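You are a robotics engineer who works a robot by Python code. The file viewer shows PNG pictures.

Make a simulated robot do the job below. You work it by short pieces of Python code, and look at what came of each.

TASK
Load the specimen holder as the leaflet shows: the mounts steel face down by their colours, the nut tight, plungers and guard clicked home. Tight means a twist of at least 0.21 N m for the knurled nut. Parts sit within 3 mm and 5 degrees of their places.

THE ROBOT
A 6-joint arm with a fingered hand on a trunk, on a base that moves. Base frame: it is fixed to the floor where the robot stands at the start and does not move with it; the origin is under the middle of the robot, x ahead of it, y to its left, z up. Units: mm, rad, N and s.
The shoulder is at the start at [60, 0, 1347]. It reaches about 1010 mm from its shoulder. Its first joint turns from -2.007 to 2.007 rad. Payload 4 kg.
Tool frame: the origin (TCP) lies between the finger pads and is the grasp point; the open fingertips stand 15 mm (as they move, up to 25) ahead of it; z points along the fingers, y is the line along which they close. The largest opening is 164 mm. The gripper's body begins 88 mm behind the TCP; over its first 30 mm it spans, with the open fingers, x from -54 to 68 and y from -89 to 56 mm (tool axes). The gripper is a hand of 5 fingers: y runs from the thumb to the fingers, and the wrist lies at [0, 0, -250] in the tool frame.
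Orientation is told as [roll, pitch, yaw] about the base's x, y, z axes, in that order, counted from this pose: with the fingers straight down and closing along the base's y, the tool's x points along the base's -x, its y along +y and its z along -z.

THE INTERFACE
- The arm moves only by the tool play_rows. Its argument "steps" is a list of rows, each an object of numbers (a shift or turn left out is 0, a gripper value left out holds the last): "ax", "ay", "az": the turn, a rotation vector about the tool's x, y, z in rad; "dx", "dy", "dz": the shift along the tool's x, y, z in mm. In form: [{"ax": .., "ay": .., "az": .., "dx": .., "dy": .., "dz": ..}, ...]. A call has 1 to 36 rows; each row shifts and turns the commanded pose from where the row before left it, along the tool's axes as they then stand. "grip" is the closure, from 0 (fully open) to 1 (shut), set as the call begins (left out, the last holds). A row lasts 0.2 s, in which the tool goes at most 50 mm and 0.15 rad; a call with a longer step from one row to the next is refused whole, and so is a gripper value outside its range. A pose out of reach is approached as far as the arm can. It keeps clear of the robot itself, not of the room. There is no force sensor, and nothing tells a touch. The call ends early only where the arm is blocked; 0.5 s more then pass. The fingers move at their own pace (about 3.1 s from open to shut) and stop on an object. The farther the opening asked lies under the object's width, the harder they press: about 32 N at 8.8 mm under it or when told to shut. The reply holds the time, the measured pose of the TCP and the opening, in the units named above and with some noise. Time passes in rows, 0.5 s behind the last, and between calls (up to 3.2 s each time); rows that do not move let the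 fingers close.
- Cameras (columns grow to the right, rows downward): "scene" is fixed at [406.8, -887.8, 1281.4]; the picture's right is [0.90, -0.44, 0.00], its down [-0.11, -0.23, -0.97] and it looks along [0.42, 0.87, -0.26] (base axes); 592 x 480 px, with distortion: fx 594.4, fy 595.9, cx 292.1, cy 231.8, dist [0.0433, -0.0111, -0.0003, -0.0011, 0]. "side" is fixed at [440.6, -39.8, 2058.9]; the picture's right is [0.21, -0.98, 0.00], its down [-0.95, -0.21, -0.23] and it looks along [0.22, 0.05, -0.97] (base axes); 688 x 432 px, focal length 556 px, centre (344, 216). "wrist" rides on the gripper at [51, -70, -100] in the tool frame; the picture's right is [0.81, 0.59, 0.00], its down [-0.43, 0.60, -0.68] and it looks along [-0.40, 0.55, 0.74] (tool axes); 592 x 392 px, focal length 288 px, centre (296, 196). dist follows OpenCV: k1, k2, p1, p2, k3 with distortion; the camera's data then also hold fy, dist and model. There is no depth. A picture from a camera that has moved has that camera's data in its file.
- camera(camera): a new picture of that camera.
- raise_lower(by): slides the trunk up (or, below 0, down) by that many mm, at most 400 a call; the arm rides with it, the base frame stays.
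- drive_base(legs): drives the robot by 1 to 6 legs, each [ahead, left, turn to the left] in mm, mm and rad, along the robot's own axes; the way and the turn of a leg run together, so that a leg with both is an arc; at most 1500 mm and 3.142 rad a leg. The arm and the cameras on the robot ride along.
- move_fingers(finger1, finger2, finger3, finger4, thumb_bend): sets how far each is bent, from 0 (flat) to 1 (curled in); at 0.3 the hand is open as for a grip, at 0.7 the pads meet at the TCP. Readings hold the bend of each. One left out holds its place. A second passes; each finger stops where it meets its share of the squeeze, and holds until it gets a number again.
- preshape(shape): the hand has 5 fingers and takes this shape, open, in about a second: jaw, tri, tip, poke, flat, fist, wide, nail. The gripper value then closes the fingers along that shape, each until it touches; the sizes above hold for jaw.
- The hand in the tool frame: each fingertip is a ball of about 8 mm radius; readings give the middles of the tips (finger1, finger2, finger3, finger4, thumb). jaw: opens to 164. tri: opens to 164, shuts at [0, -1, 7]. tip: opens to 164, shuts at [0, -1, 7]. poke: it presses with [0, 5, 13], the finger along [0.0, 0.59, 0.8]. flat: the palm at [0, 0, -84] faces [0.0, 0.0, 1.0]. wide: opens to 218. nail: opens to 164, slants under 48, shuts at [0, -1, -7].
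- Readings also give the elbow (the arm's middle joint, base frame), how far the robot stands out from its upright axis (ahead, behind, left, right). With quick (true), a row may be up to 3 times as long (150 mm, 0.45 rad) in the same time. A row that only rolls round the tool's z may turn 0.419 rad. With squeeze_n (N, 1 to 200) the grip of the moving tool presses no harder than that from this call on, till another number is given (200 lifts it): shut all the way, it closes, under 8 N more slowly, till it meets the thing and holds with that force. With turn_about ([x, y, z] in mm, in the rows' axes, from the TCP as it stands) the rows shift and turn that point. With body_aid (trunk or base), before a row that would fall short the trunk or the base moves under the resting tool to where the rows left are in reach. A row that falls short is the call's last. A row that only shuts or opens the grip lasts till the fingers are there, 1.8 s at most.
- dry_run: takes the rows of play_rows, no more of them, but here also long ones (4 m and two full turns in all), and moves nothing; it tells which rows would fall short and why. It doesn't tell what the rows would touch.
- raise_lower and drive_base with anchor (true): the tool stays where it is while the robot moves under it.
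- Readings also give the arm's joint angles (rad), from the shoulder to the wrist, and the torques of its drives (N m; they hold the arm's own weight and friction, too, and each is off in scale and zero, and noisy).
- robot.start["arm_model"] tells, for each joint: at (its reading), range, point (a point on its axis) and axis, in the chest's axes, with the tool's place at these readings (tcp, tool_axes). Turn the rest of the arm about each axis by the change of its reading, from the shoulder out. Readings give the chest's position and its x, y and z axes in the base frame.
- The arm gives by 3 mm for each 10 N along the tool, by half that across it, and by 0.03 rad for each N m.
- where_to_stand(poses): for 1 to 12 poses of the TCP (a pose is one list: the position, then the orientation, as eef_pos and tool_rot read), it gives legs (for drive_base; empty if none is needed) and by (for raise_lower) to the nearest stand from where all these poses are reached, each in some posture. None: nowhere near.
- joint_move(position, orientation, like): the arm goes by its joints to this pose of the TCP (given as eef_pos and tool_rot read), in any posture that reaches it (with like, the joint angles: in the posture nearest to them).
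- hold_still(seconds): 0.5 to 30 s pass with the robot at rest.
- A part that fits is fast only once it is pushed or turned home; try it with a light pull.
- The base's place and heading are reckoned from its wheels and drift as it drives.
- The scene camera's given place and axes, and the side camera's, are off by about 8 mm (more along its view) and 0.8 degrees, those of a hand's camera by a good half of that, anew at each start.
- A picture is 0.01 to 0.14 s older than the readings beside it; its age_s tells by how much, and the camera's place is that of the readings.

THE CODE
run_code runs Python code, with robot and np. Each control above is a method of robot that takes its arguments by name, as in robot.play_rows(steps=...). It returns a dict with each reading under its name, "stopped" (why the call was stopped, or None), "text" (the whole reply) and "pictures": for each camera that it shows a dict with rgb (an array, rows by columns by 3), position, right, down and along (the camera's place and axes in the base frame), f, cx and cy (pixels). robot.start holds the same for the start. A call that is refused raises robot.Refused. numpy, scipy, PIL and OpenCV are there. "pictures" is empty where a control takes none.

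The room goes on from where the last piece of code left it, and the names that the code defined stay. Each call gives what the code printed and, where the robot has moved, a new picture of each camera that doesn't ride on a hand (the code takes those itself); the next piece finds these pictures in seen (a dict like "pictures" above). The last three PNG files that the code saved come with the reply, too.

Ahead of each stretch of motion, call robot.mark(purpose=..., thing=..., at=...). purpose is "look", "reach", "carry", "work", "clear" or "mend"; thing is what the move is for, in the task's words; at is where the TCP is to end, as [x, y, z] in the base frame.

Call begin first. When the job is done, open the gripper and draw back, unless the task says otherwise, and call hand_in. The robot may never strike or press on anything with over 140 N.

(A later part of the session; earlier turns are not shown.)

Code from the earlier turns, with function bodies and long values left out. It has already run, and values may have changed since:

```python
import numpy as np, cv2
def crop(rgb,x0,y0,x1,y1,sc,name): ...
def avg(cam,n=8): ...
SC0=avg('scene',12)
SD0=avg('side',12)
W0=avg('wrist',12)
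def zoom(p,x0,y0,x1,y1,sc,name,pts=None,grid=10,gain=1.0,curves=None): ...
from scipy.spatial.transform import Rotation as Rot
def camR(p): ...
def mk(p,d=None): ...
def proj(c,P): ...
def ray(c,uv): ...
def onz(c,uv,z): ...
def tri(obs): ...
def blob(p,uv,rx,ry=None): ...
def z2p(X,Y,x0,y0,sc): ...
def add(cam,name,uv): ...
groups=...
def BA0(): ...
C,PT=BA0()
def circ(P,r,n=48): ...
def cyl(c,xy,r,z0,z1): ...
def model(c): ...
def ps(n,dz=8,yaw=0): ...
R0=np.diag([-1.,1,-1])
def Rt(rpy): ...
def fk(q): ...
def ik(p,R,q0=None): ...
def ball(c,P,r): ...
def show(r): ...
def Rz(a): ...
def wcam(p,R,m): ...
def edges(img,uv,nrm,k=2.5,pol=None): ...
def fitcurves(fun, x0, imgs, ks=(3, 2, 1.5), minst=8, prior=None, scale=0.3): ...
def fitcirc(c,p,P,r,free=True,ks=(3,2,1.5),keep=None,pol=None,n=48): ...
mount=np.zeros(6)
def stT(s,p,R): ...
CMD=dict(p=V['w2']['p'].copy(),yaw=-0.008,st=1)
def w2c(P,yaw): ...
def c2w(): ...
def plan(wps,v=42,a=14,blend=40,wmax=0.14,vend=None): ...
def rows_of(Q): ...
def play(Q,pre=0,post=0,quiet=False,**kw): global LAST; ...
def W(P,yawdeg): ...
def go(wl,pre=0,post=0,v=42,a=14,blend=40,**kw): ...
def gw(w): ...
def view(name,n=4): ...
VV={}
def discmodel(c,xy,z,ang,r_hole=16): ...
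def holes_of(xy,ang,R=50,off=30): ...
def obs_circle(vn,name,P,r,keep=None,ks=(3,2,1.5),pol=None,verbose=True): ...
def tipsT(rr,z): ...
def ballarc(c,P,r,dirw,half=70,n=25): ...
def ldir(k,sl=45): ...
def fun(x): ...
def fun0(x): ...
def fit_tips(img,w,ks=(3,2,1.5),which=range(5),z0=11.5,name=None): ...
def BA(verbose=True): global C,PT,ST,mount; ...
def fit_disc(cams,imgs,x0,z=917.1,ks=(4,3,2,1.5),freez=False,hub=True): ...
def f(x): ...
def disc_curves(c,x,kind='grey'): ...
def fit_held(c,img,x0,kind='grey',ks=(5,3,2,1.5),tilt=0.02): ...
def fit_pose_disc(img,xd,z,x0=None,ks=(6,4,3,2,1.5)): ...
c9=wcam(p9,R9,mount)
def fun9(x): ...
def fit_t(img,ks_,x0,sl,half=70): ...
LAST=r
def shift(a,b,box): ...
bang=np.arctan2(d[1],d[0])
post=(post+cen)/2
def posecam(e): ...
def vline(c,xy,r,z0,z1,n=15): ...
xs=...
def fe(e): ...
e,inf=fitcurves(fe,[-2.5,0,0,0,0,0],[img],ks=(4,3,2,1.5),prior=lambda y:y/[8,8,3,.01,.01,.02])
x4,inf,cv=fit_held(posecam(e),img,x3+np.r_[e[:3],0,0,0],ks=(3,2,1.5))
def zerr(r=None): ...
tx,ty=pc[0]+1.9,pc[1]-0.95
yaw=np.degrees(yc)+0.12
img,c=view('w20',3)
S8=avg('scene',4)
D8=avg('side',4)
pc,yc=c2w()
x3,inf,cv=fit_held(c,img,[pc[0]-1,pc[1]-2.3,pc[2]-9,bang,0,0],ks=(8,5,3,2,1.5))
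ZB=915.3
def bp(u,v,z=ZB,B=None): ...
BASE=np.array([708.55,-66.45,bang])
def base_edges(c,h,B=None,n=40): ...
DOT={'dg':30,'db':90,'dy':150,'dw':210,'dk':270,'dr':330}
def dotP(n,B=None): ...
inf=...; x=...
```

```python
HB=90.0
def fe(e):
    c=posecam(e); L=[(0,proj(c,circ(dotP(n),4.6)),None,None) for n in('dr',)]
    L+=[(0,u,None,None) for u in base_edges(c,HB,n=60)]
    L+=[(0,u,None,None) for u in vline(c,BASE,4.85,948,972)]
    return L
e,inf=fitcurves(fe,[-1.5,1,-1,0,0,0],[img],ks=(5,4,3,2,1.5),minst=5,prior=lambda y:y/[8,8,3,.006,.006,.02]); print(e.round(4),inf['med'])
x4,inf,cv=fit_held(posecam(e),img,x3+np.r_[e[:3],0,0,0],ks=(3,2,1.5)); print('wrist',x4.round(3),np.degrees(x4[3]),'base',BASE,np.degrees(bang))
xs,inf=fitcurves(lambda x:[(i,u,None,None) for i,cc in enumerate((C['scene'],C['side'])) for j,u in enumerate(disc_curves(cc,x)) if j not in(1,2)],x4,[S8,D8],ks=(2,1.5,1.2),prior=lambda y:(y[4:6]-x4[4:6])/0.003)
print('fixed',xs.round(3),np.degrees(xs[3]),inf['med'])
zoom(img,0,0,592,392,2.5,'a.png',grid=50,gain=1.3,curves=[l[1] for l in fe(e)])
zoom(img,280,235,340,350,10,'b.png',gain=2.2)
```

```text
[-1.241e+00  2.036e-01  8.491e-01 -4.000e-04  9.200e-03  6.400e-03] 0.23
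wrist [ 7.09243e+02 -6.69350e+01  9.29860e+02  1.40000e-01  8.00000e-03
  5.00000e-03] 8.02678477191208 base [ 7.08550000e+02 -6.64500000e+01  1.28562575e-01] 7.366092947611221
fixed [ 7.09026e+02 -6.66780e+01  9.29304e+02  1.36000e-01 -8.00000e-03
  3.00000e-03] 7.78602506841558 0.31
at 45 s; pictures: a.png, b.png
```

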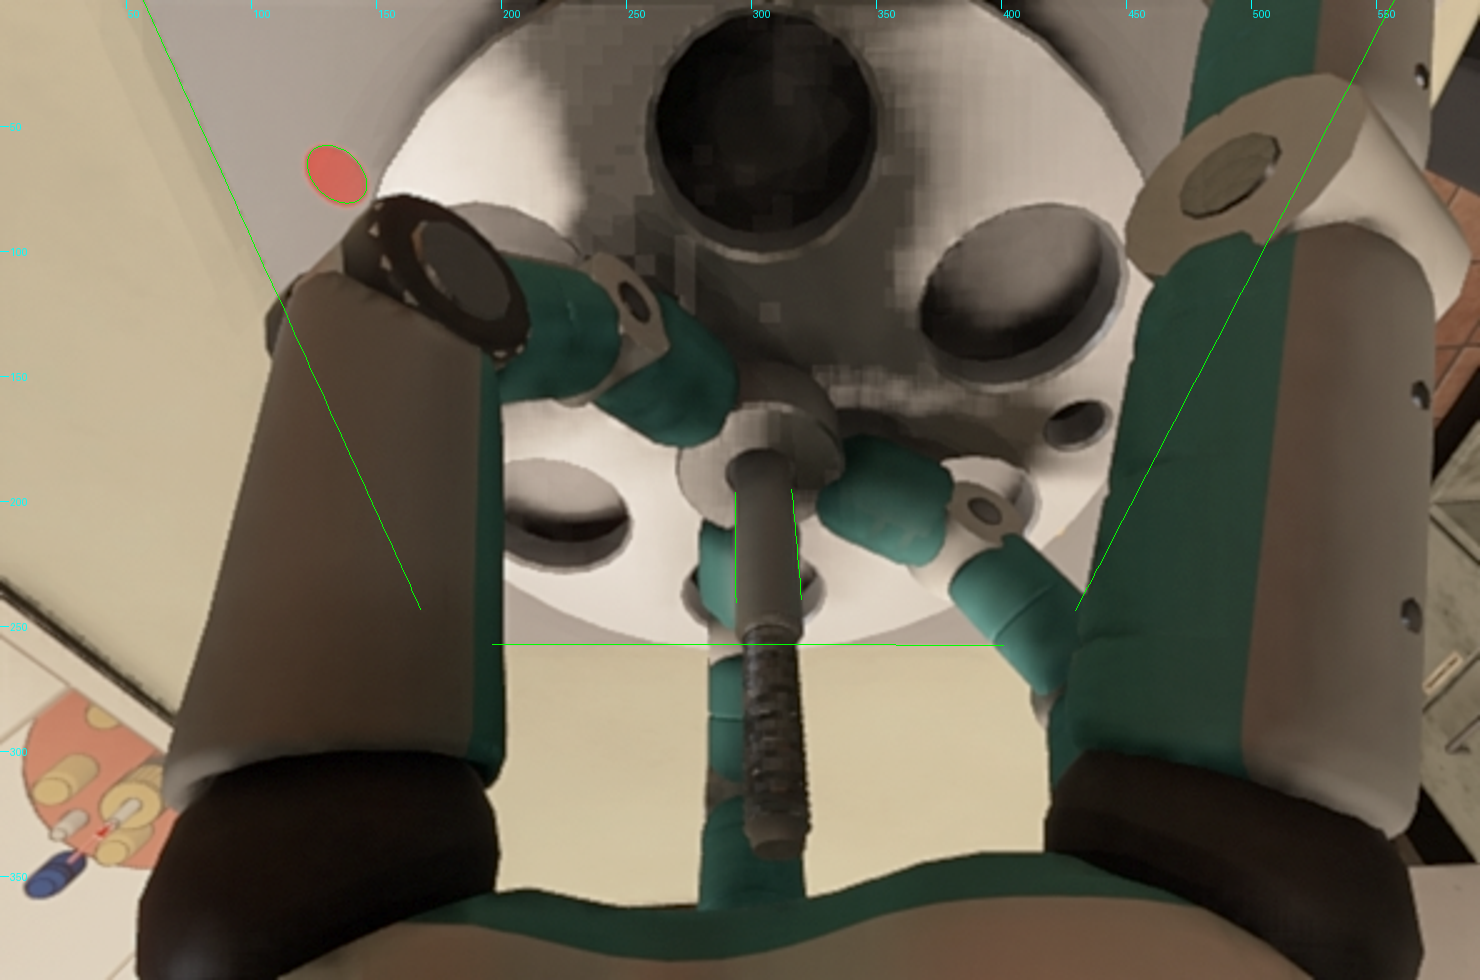

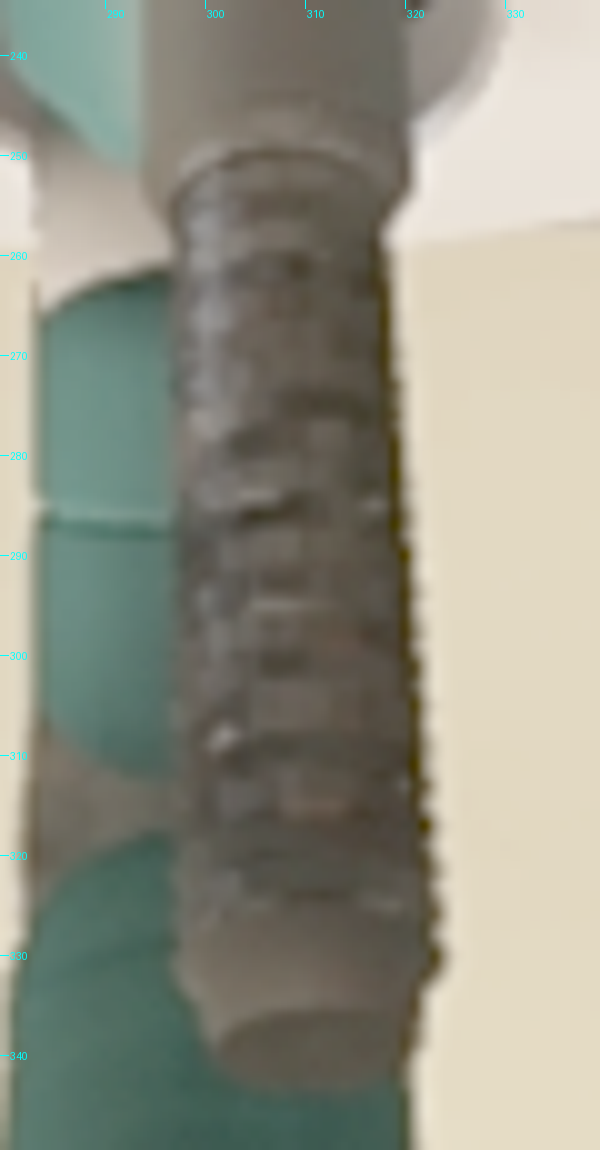

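```python
pc,yc=c2w(); yaw=np.degrees(yc)-0.45
go([[pc[0]-0.6,pc[1]+0.3,pc[2]-5.5,yaw]],v=4,a=3)
img,c=view('w21',1); img,c=view('w21',3)
e,inf=fitcurves(fe,e,[img],ks=(5,4,3,2,1.5),minst=5,prior=lambda y:y/[8,8,3,.006,.006,.02]); print(e.round(4),inf['med'])
x4,inf,cv=fit_held(posecam(e),img,[*BASE[:2],925.3,bang,0,0],ks=(4,3,2,1.5)); print('wrist',x4.round(3),np.degrees(x4[3]))
assert x4[2]<926.5 and abs(np.degrees(x4[3]-bang))<0.7
robot.mark(purpose='clear',thing='grey holder disc',at=[709,-66,1030])
play([np.r_[CMD['p'],CMD['yaw']]],grip=gw(44))
print(LAST['fingertips'])
img,c=view('w22',1); img,c=view('w22',3)
e,inf=fitcurves(fe,e,[img],ks=(5,4,3,2,1.5),minst=5,prior=lambda y:y/[8,8,3,.006,.006,.02]); print(e.round(4),inf['med'])
x4,inf,cv=fit_held(posecam(e),img,[*BASE[:2],925.3,bang,0,0],ks=(4,3,2,1.5)); print('wrist',x4.round(3),np.degrees(x4[3]))
zoom(img,0,0,592,392,2.5,'a.png',grid=50,gain=1.3,curves=[l[1] for l in fe(e)]+cv)
```

```text
t 46.2 rows 3 cmd(w) [710.9 -64.7 933. ] 43.4 read-cmd [-1.4 -0.2  3.5] [-0.003  0.006] 0.004 w 19.7 tq [-1.02, -16.5, 0.44, -4.62, 0.08, -0.09, 0.23]
[ 0.0182  0.4722  2.1075  0.0045 -0.0037 -0.0067] 0.24
wrist [ 7.09132e+02 -6.62680e+01  9.24644e+02  1.16000e-01  1.10000e-02
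 -3.00000e-03] 6.625287765650885
Traceback (most recent call last):
  File "code42", line 7, in <module>
    assert x4[2]<926.5 and abs(np.degrees(x4[3]-bang))<0.7
           ^^^^^^^^^^^^^^^^^^^^^^^^^^^^^^^^^^^^^^^^^^^^^^^
AssertionError
at 46 s; pictures: scene, side
```

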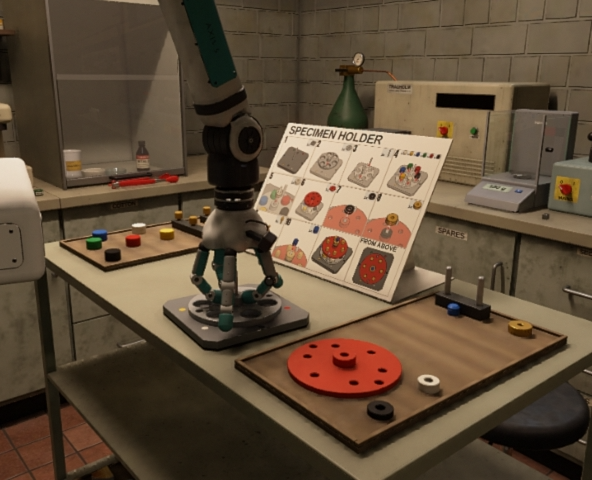

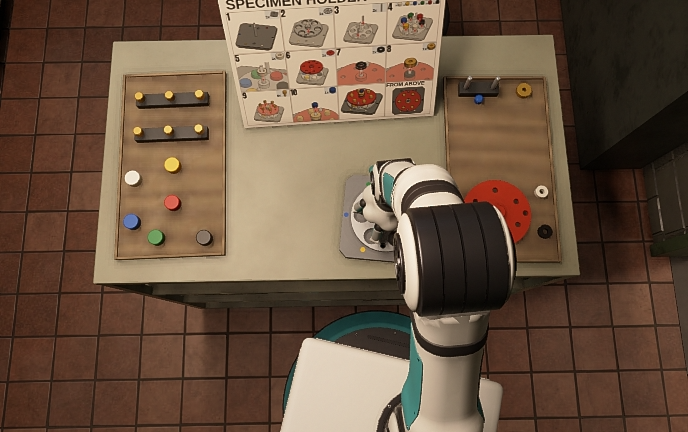

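```python
S8=avg('scene',8); D8=avg('side',8)
def fixed_disc(S,D,x0):
    out=[]
    for cams,ims in(((C['scene'],),[S]),((C['side'],),[D]),((C['scene'],C['side']),[S,D])):
        xs,inf=fitcurves(lambda x:[(i,u,None,None) for i,cc in enumerate(cams) for j,u in enumerate(disc_curves(cc,[x[0],x[1],925.3,x[2],0,0])) if j not in(1,2)],x0,ims,ks=(2,1.5,1.2),prior=lambda y:(y[:2]-BASE[:2])/0.5)
        print(xs[:2].round(2),np.degrees(xs[2]).round(2),inf['med'])
    return xs
xs=fixed_disc(S8,D8,BASE)
def fj(x):
    c=posecam(x[:6]); L=[(0,proj(c,circ(dotP(n),4.6,96)),None,None) for n in('dr',)]
    E=base_edges(c,HB,n=120)
    for u in E:
        keep=((u[:,1]<75)&(u[:,0]<110))|((abs(u[:,1]-257)<8)&(((u[:,0]>205)&(u[:,0]<245))|((u[:,0]>352)&(u[:,0]<385))))
        L.append((0,u,keep,None))
    L+=[(0,u,None,None) for u in disc_curves(c,[x[6],x[7],925.3,x[8],0,0])]
    return L
x,inf=fitcurves(fj,[0,0,2,0,0,0,*BASE],[img],ks=(5,4,3,2,1.5),minst=5,prior=lambda y:np.r_[y[:6]/[8,8,3,.01,.01,.02],(y[6:8]-BASE[:2])/0.1]); print(x.round(4),np.degrees(x[8]),inf['med'])
zoom(img,0,0,592,392,2.5,'a.png',grid=50,gain=1.3,curves=[l[1] for l in fj(x)])
zoom(S8,170,270,300,345,11,'b.png',gain=1.5,curves=disc_curves(C['scene'],[*BASE[:2],925.3,bang,0,0]))
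```

```text
[708.75 -67.28] 6.56 0.33
[708.86 -66.56] 7.36 0.3
[708.77 -66.91] 6.96 0.33
[-2.820000e-02  4.183000e-01  2.721400e+00 -4.300000e-03  4.000000e-04
 -6.700000e-03  7.090414e+02 -6.643500e+01  1.156000e-01] 6.623764233980682 0.34
at 46 s; pictures: a.png, b.png
```

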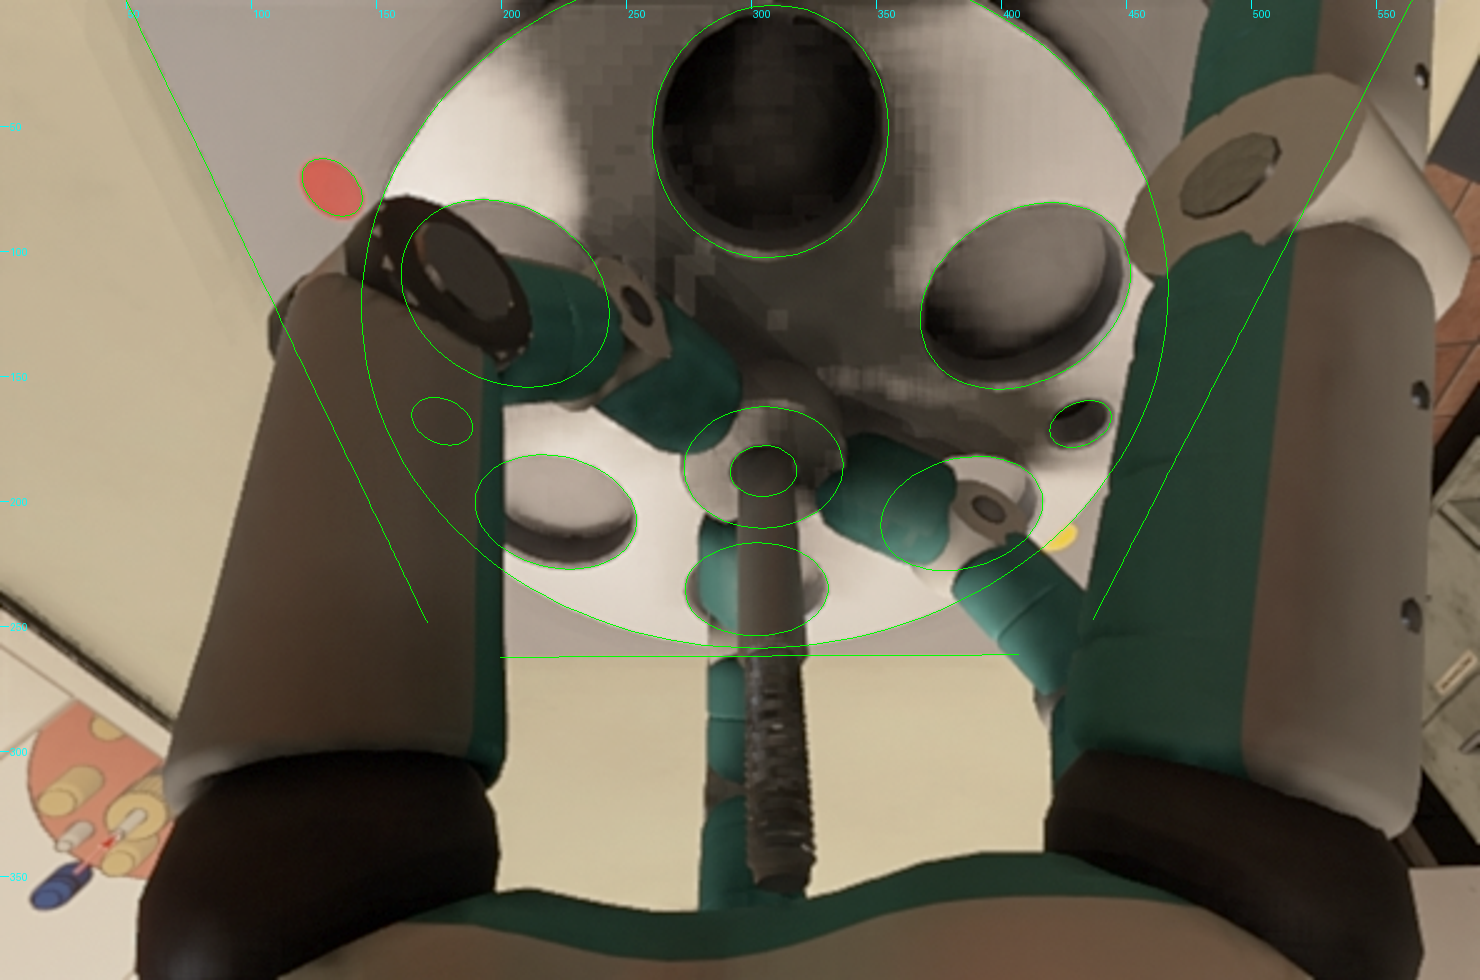

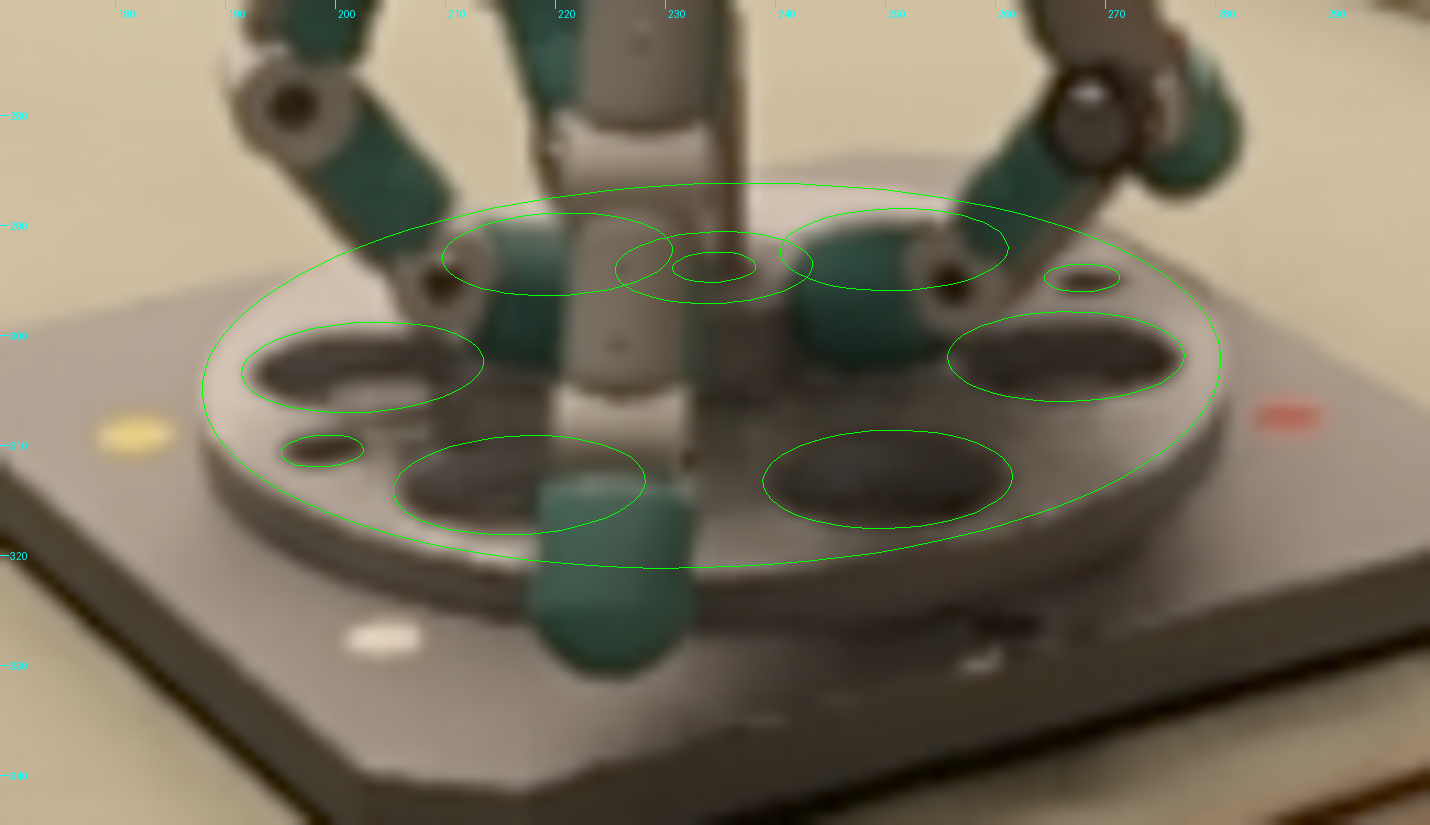

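```python
robot.mark(purpose='clear',thing='grey holder disc',at=[710,-65,1030])
pc,yc=c2w(); yaw=np.degrees(yc)
go([[pc[0],pc[1],1030,yaw]],pre=3,v=35,a=12,grip=gw(42))
img,c=view('w23',1); img,c=view('w23',3)
def fj(x):
    c=posecam(x[:6]); L=[(0,proj(c,circ(dotP(n),4.6,64)),None,None) for n in DOT]
    L+=[(0,u,None,None) for u in base_edges(c,HB,n=60)]
    L+=[(0,u,None,None) for u in disc_curves(c,[x[6],x[7],925.3,x[8],0,0])]
    return L
x,inf=fitcurves(fj,[0,0,0,0,0,0,*BASE],[img],ks=(5,4,3,2,1.5),minst=5,prior=lambda y:np.r_[y[:6]/[8,8,3,.01,.01,.02],(y[6:8]-BASE[:2])/0.3]); print(x.round(4),np.degrees(x[8]),inf['med'])
zoom(img,120,0,480,260,4,'a.png',grid=50,gain=1.3,curves=[l[1] for l in fj(x)])
```

```text
t 49.6 rows 9 cmd(w) [ 710.9  -64.7 1030. ] 43.4 read-cmd [-3.7  0.7  0. ] [-0.001  0.007] 0.002 w 40.9 tq [0.29, -13.0, 0.5, -5.98, -0.07, -0.07, 0.15]
[-1.711500e+00 -5.533000e-01 -6.636000e-01 -3.300000e-03  2.100000e-03
  1.200000e-03  7.087914e+02 -6.738490e+01  1.217000e-01] 6.971463396230737 0.25
at 50 s; pictures: scene, side, a.png
```

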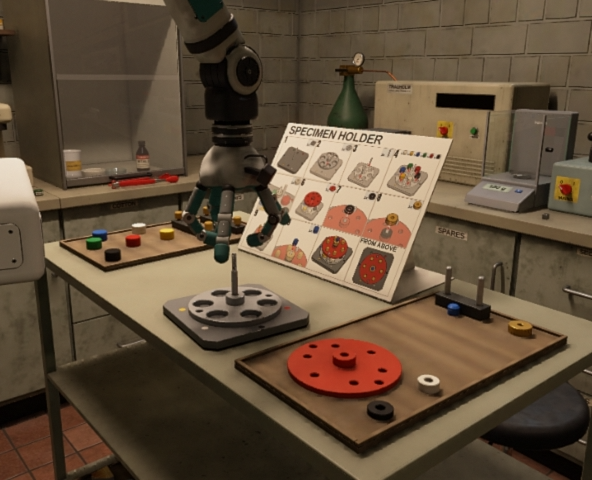

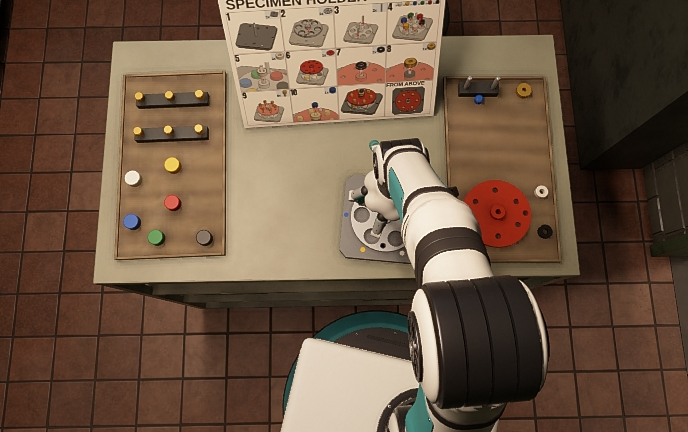

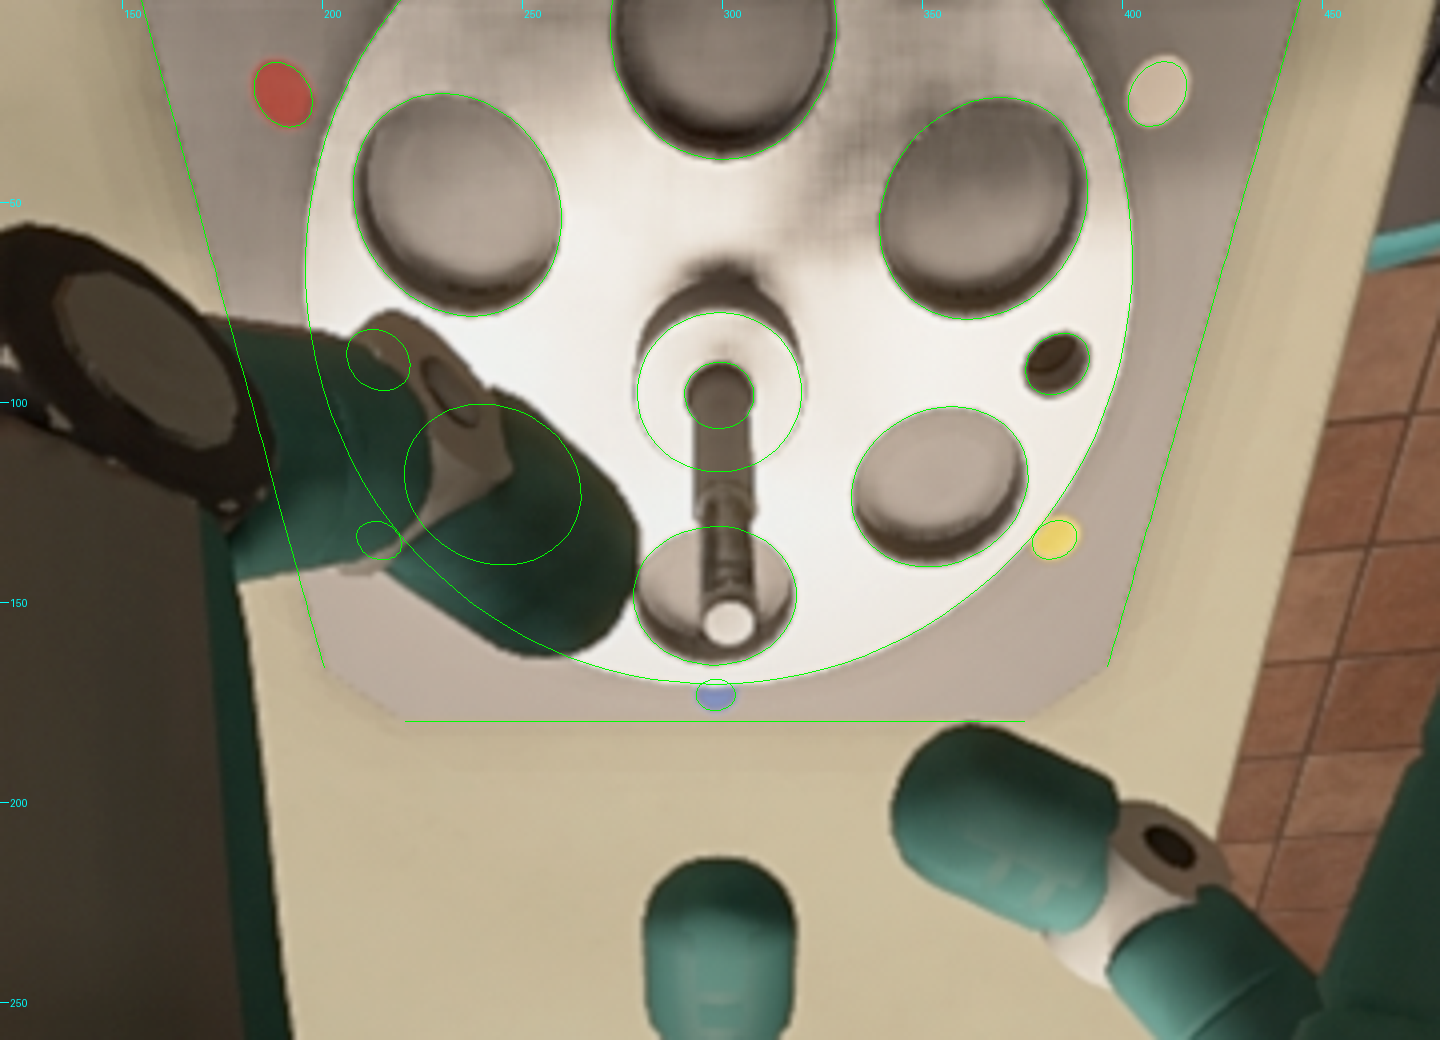

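```python
GD=np.array([708.7,-66.9,np.radians(6.97)])
P=PT['pinR']; robot.mark(purpose='reach',thing='first guide pin',at=[float(P[0]),float(P[1]),960])
wl=[[830,-232,1030,18],[1000,-238,1005,10],[P[0],P[1],993,10]]
Q=plan([W(w[:3],w[3]) for w in wl],v=46,a=14,blend=[70,40]); print(len(Q),robot.dry_run(steps=rows_of(Q))['text'])
r=play(Q,grip=gw(24),squeeze_n=6); print(r['fingertips'])
img,c=view('w24',1); img,c=view('w24',3)
cv=cyl(c,P,4.9,929,972.8)+cyl(c,PT['pinL'],4.9,929,972.8)
zoom(img,0,0,592,392,2.5,'a.png',grid=50,gain=1.3,curves=cv)
zoom(img,240,60,380,230,7,'b.png',gain=1.5,curves=cv)
```

```text
13 every row is in reach
fingertips at the last pose, as now bent (base frame): [[944.0, -296.0, 1004.0], [1028.0, -221.0, 1001.0], [1061.0, -214.0, 1000.0], [1166.0, -257.0, 1003.0], [1053.0, -269.0, 1000.0]]
t 52.5 rows 13 cmd(w) [1048.3 -237.2  993. ] 10.0 read-cmd [-3.4  2.  -1.6] [0.003 0.007] 0.006 w 24.0 tq [0.17, -28.59, 0.5, -8.48, -0.14, -0.19, 0.18]
[[113.7, -36.9, -11.4], [12.1, 17.2, -6.6], [-11.3, 16.3, -8.3], [-111.3, -36.0, -9.1], [0.1, -19.6, -7.1]]
at 53 s; pictures: scene, side, a.png, b.png
```

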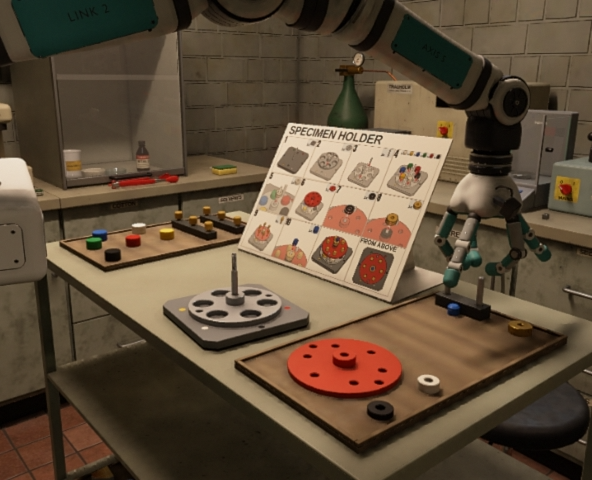

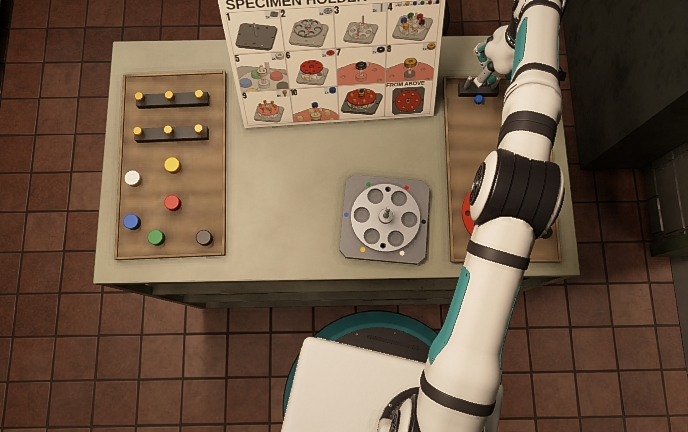

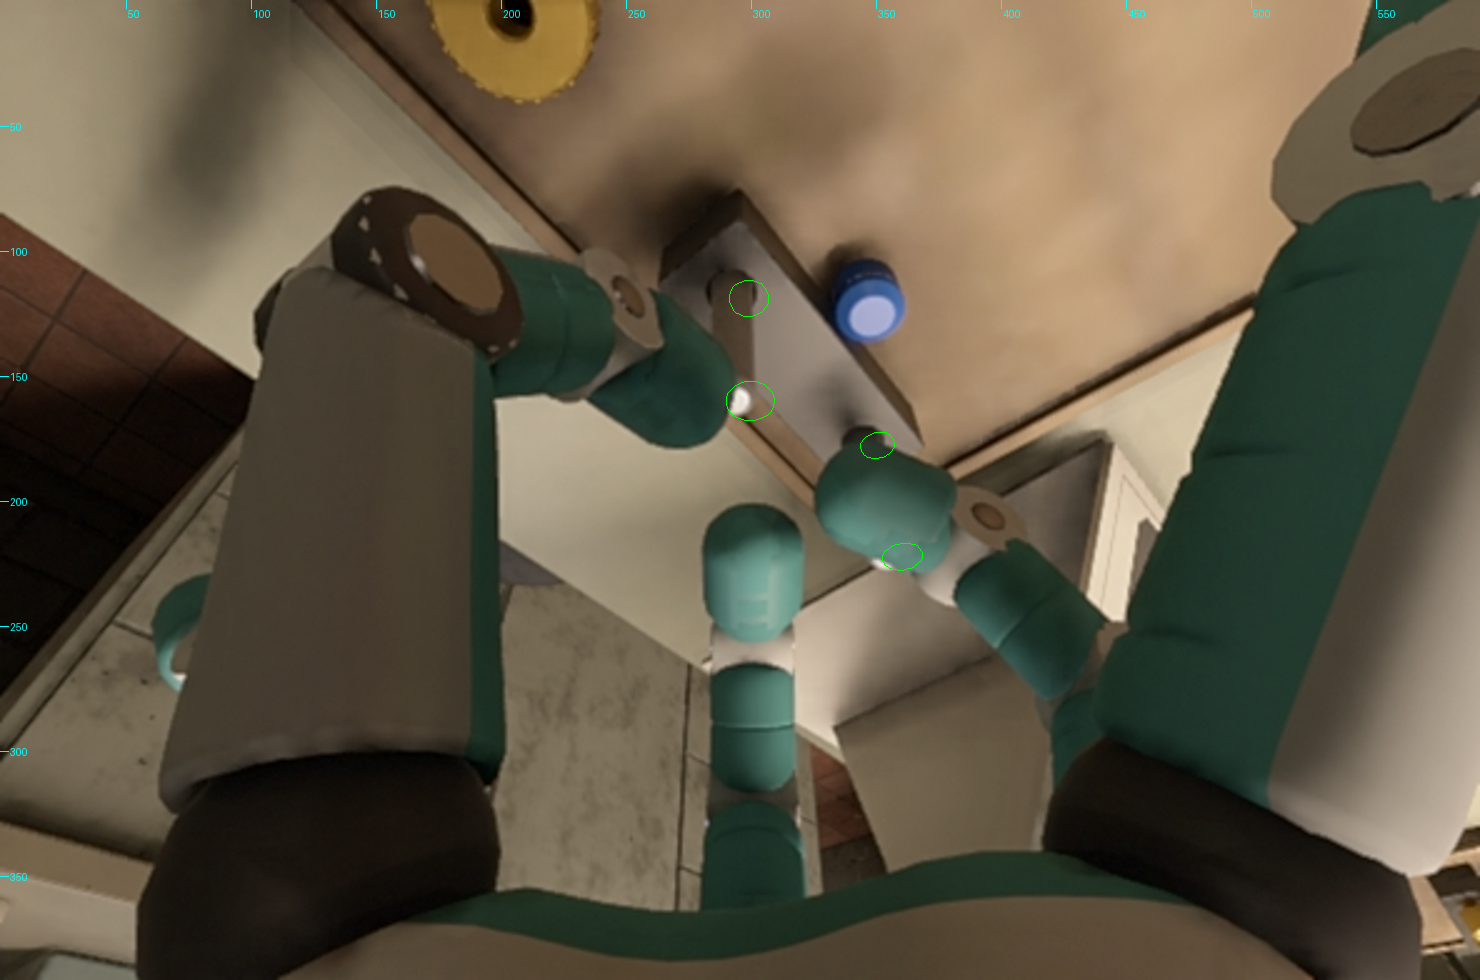

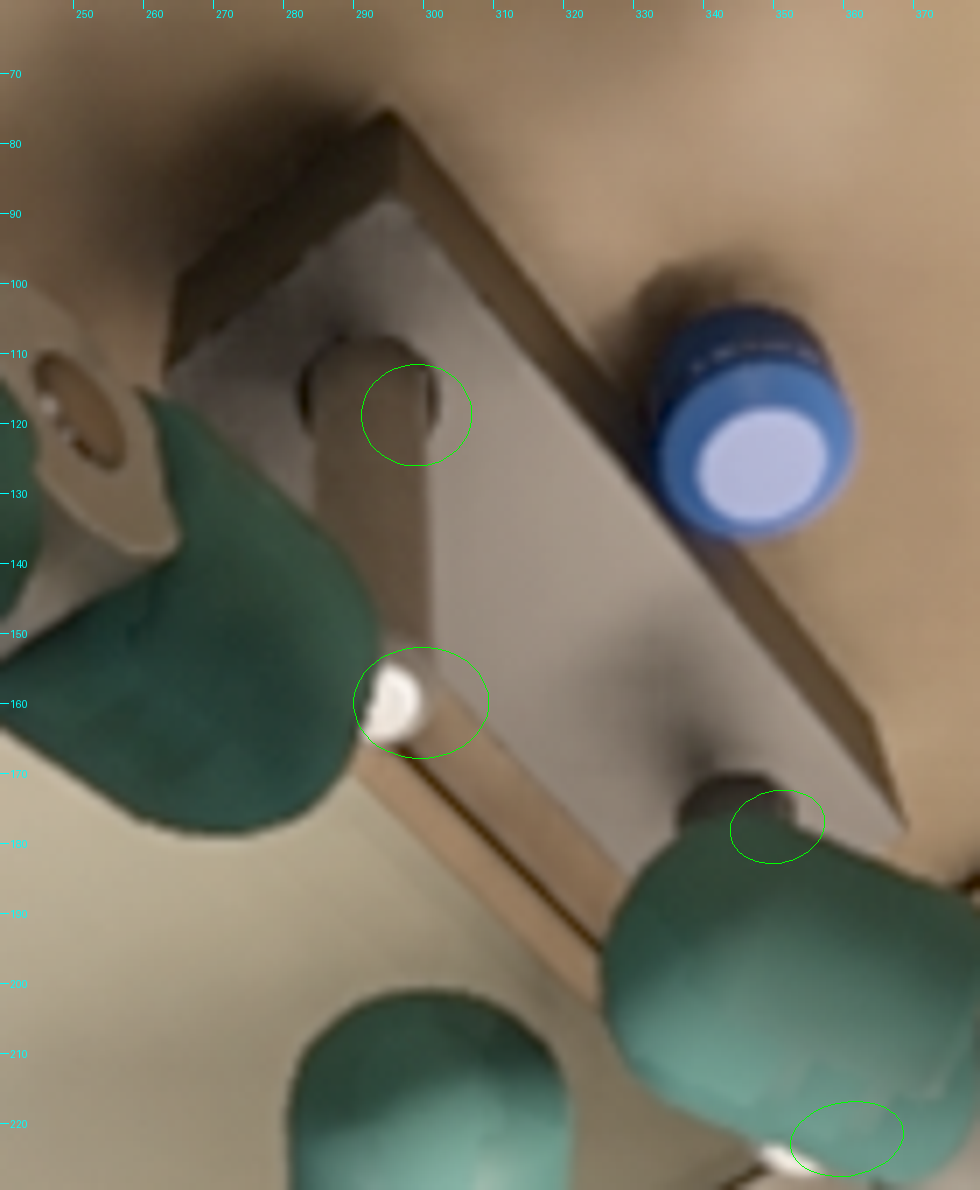

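```python
EB=np.array([1.4,-0.5,-1.3])
def e_read(r=None):
    r=r or LAST; e=np.zeros(6); e[:3]=np.array(r['eef_pos'])-CMD['p']+EB
    e[3:5]=0.5*(np.array(r['tool_rot'][:2])@Rz(CMD['yaw'])[:2,:2].T); e[5]=0.003
    return e
def look(name,n=3):
    avg('wrist',1); img,_=view(name,n); e=e_read(); VV[name]['e']=e; VV[name]['w']=c2w(); return img,posecam(e),c2w()[0]+e[:3]
def corr(P,pa):
    "commanded world xy that brings the real TCP over P"
    return np.array(P[:2])-(pa-c2w()[0])[:2]
e=e_read(); c=posecam(e); pa=c2w()[0]+e[:3]; print(e.round(4))
P0=onz(c,z2p(383,703,240,60,7),972.8)
Q,r_,inf,uv=fitcirc(c,img,P0,3.2,free=False,ks=(2,1.5),pol=(-1,-1,-1)); print(P0,Q,inf['med'],PT['pinR'])
Qh,r_,inf,uv=fitcirc(c,img,onz(c,z2p(370,397,240,60,7),927),6,ks=(2,1.5)); print('rack hole',Qh,r_)
Qg,r_,inf,uv=fitcirc(c,img,onz(c,z2p(762,465,240,60,7),925),5.7,ks=(2,1.5)); print('guard',Qg,r_); add_guard=[(c,uv)]
c3=C['w3']; uv3=z2p(958,265,190,190,6); add_guard.append((c3,uv3)); print('guard tri',tri(add_guard))
print('rack hole L',onz(c,z2p(737,820,240,60,7),927), 'rack corners',tri([(c,z2p(398,200,240,60,7)),(posecam(np.zeros(6)) if 0 else c9,z2p(700,1037,190,60,5))]))
t=corr(Q,pa); print(t)
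go([[t[0],t[1],985,10],[t[0],t[1],962,10]],v=14,a=7,blend=5)
img,c,pa=look('w25'); print(pa)
zoom(img,230,70,390,260,7,'b.png',gain=1.5,curves=cyl(c,Q,4.9,927,970.8)+[proj(c,circ(Q,3.2))])
```

```text
[-2.0353e+00  1.5000e+00 -2.8616e+00  9.0000e-04  3.7000e-03  3.0000e-03]
[1047.70344572 -238.80864863  972.8       ] [1048.22310767 -239.0309345   972.8       ] 0.14 [1048.26203571 -237.21122138  972.93763956]
rack hole [1048.9770479 -239.1360385  927.       ] 6.393413328163887
guard [1020.12765877 -216.80230429  925.        ] 5.6839645581804605
guard tri [1020.32407675 -214.53203026  922.13810582]
rack hole L [1035.63273852 -180.53434567  927.        ] rack corners [1039.1365022  -254.1799719   925.71505357]
[1050.2584217  -240.53093693]
t 53.8 rows 5 cmd(w) [1050.3 -240.5  962. ] 10.0 read-cmd [-1.3  0.5  0.4] [0.003 0.007] 0.006 w 24.0 tq [0.51, -29.14, 0.59, -8.38, -0.15, -0.21, 0.15]
[1050.33767011 -240.51792711  961.13979936]
at 54 s; pictures: scene, side, b.png
```

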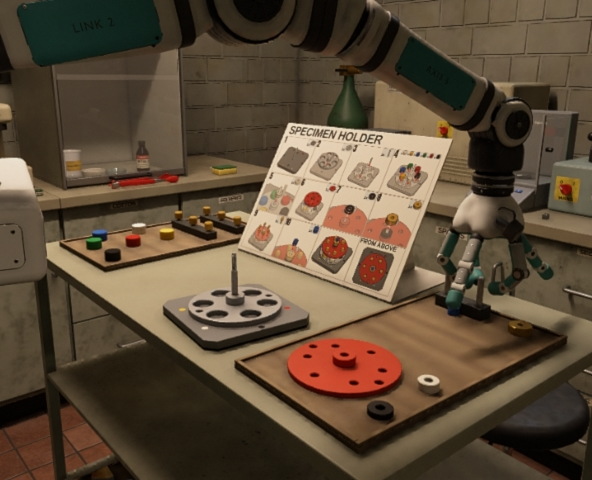

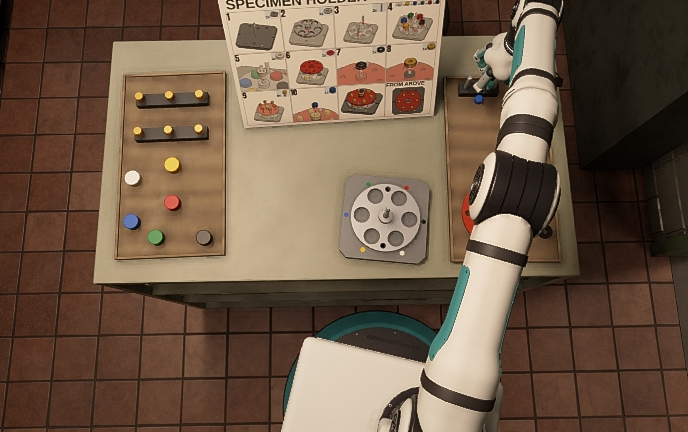

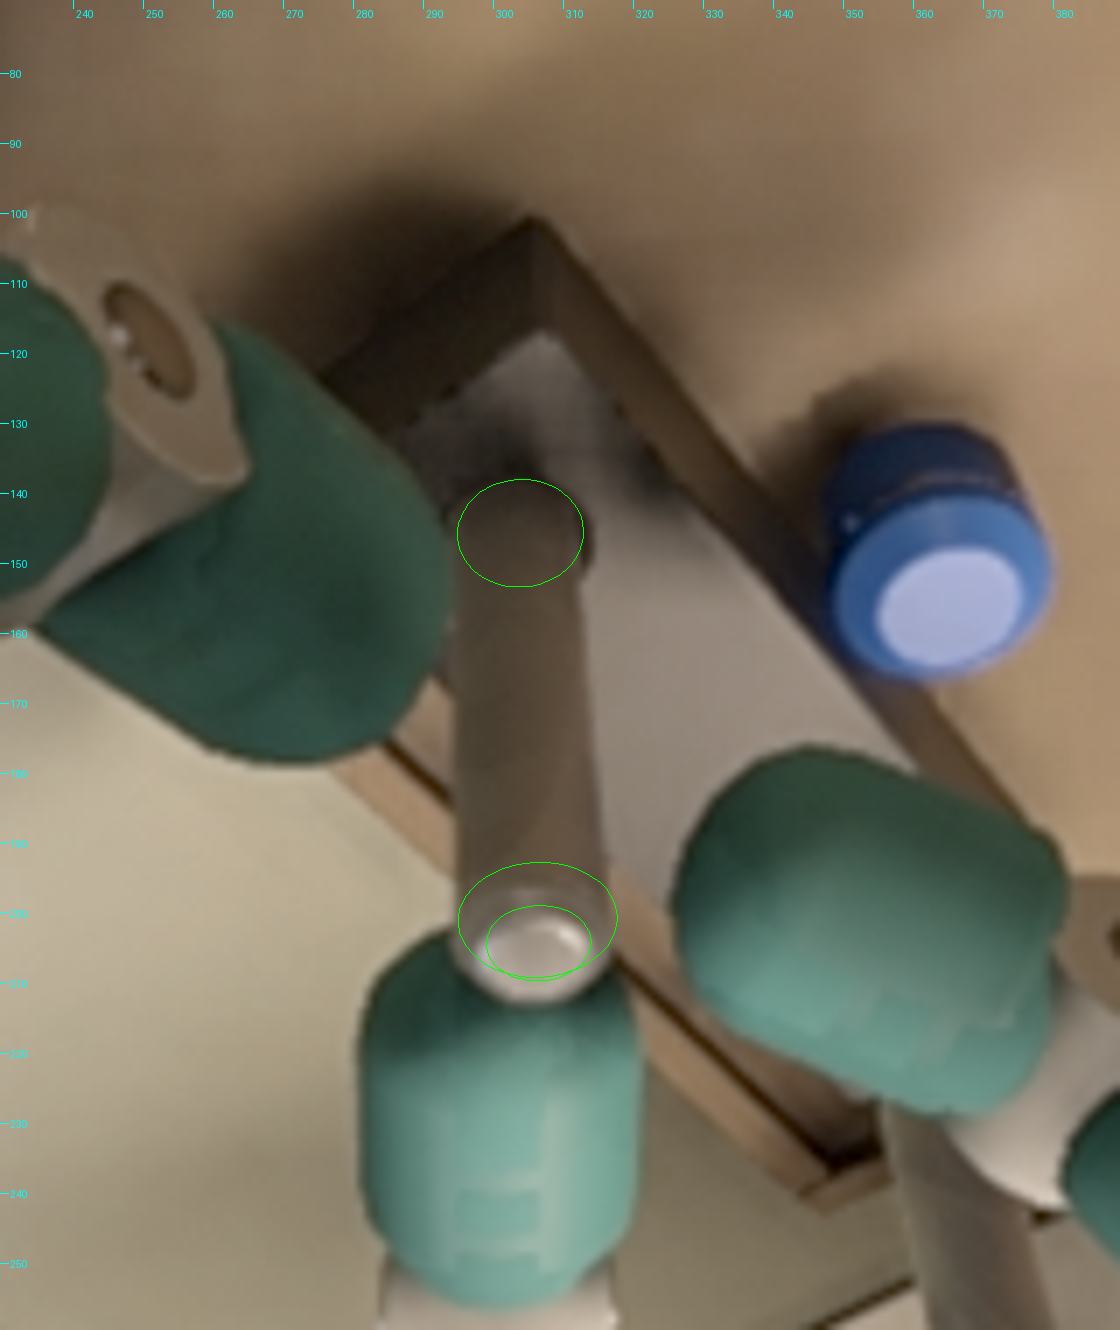

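```python
def pin_curves(c,x,L0=2,L1=40,rt=3.0,r=4.9):
    "x: top centre (3), lean dx/dz, dy/dz"
    top=np.array(x[:3]); ax=np.array([x[3],x[4],1.]); out=[proj(c,circ(top,rt,32))]
    s=np.linspace(L0,L1,30); Pc=top-np.outer(s,ax); v=Pc-c['t']; u=np.cross(ax,v); u/=np.linalg.norm(u,axis=1)[:,None]
    out+=[proj(c,Pc+r*u),proj(c,Pc-r*u)]
    a=np.linspace(0,2*np.pi,49); d=top[:2]-c['t'][:2]; a0=np.arctan2(d[1],d[0]); aa=a0+np.linspace(-1.4,1.4,25)
    out.append(proj(c,top-2*ax+np.c_[r*np.cos(aa),r*np.sin(aa),0*aa]))
    return out
Qs=onz(c,z2p(533,950,230,70,7),972.8)
x,inf=fitcurves(lambda x:[(0,u,None,None) for u in pin_curves(c,[x[0],x[1],972.8,x[2],x[3]])],[Qs[0],Qs[1],0,0],[img],ks=(2,1.5),minst=5,prior=lambda y:y[2:]/0.03); print(x,inf['med'],pa)
pc,yc=c2w(); t=pc[:2]+x[:2]-pa[:2]; print(t)
go([[t[0],t[1],962,10]],v=3,a=3,grip=gw(16))
r=play([np.r_[CMD['p'],CMD['yaw']]],post=2,grip=1.0,squeeze_n=6); print(r['fingertips'],r['bend'])
img,c,pa=look('w26'); print(pa)
x2,inf=fitcurves(lambda x:[(0,u,None,None) for u in pin_curves(c,[x[0],x[1],972.8,x[2],x[3]])],x,[img],ks=(4,3,2,1.5),minst=5,prior=lambda y:y[2:]/0.03); print(x2,inf['med'])
zoom(img,230,70,390,260,7,'b.png',gain=1.5,curves=pin_curves(c,[x2[0],x2[1],972.8,x2[2],x2[3]]))
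```

```text
[ 1.04925048e+03 -2.37429233e+02 -2.99873934e-03  5.58620320e-03] 0.18 [1050.33767011 -240.51792711  961.13979936]
[1049.17122709 -237.44224257]
t 54.7 rows 2 cmd(w) [1049.2 -237.4  962. ] 10.0 read-cmd [-1.3  0.7  0.4] [0.001 0.003] 0.006 w 19.3 tq [0.1, -28.61, 0.51, -8.38, -0.12, -0.08, 0.17]
t 56.2 rows 3 cmd(w) [1049.2 -237.4  962. ] 10.0 read-cmd [-1.5  0.6  0.2] [0.001 0.004] 0.006 w 7.5 tq [0.36, -28.69, 0.54, -8.76, -0.17, -0.09, 0.19]
[[101.8, -33.8, -1.8], [6.8, 8.6, -7.8], [-7.9, 9.5, -8.6], [-100.5, -33.0, -1.1], [-0.5, -10.3, -7.7]] [0.15, 0.74, 0.74, 0.16, 0.62]
[1049.03325317 -237.31947806  960.93862994]
[ 1.04910926e+03 -2.36420123e+02 -3.00502031e-03  1.82948347e-03] 0.32
at 56 s; pictures: scene, side, b.png
```

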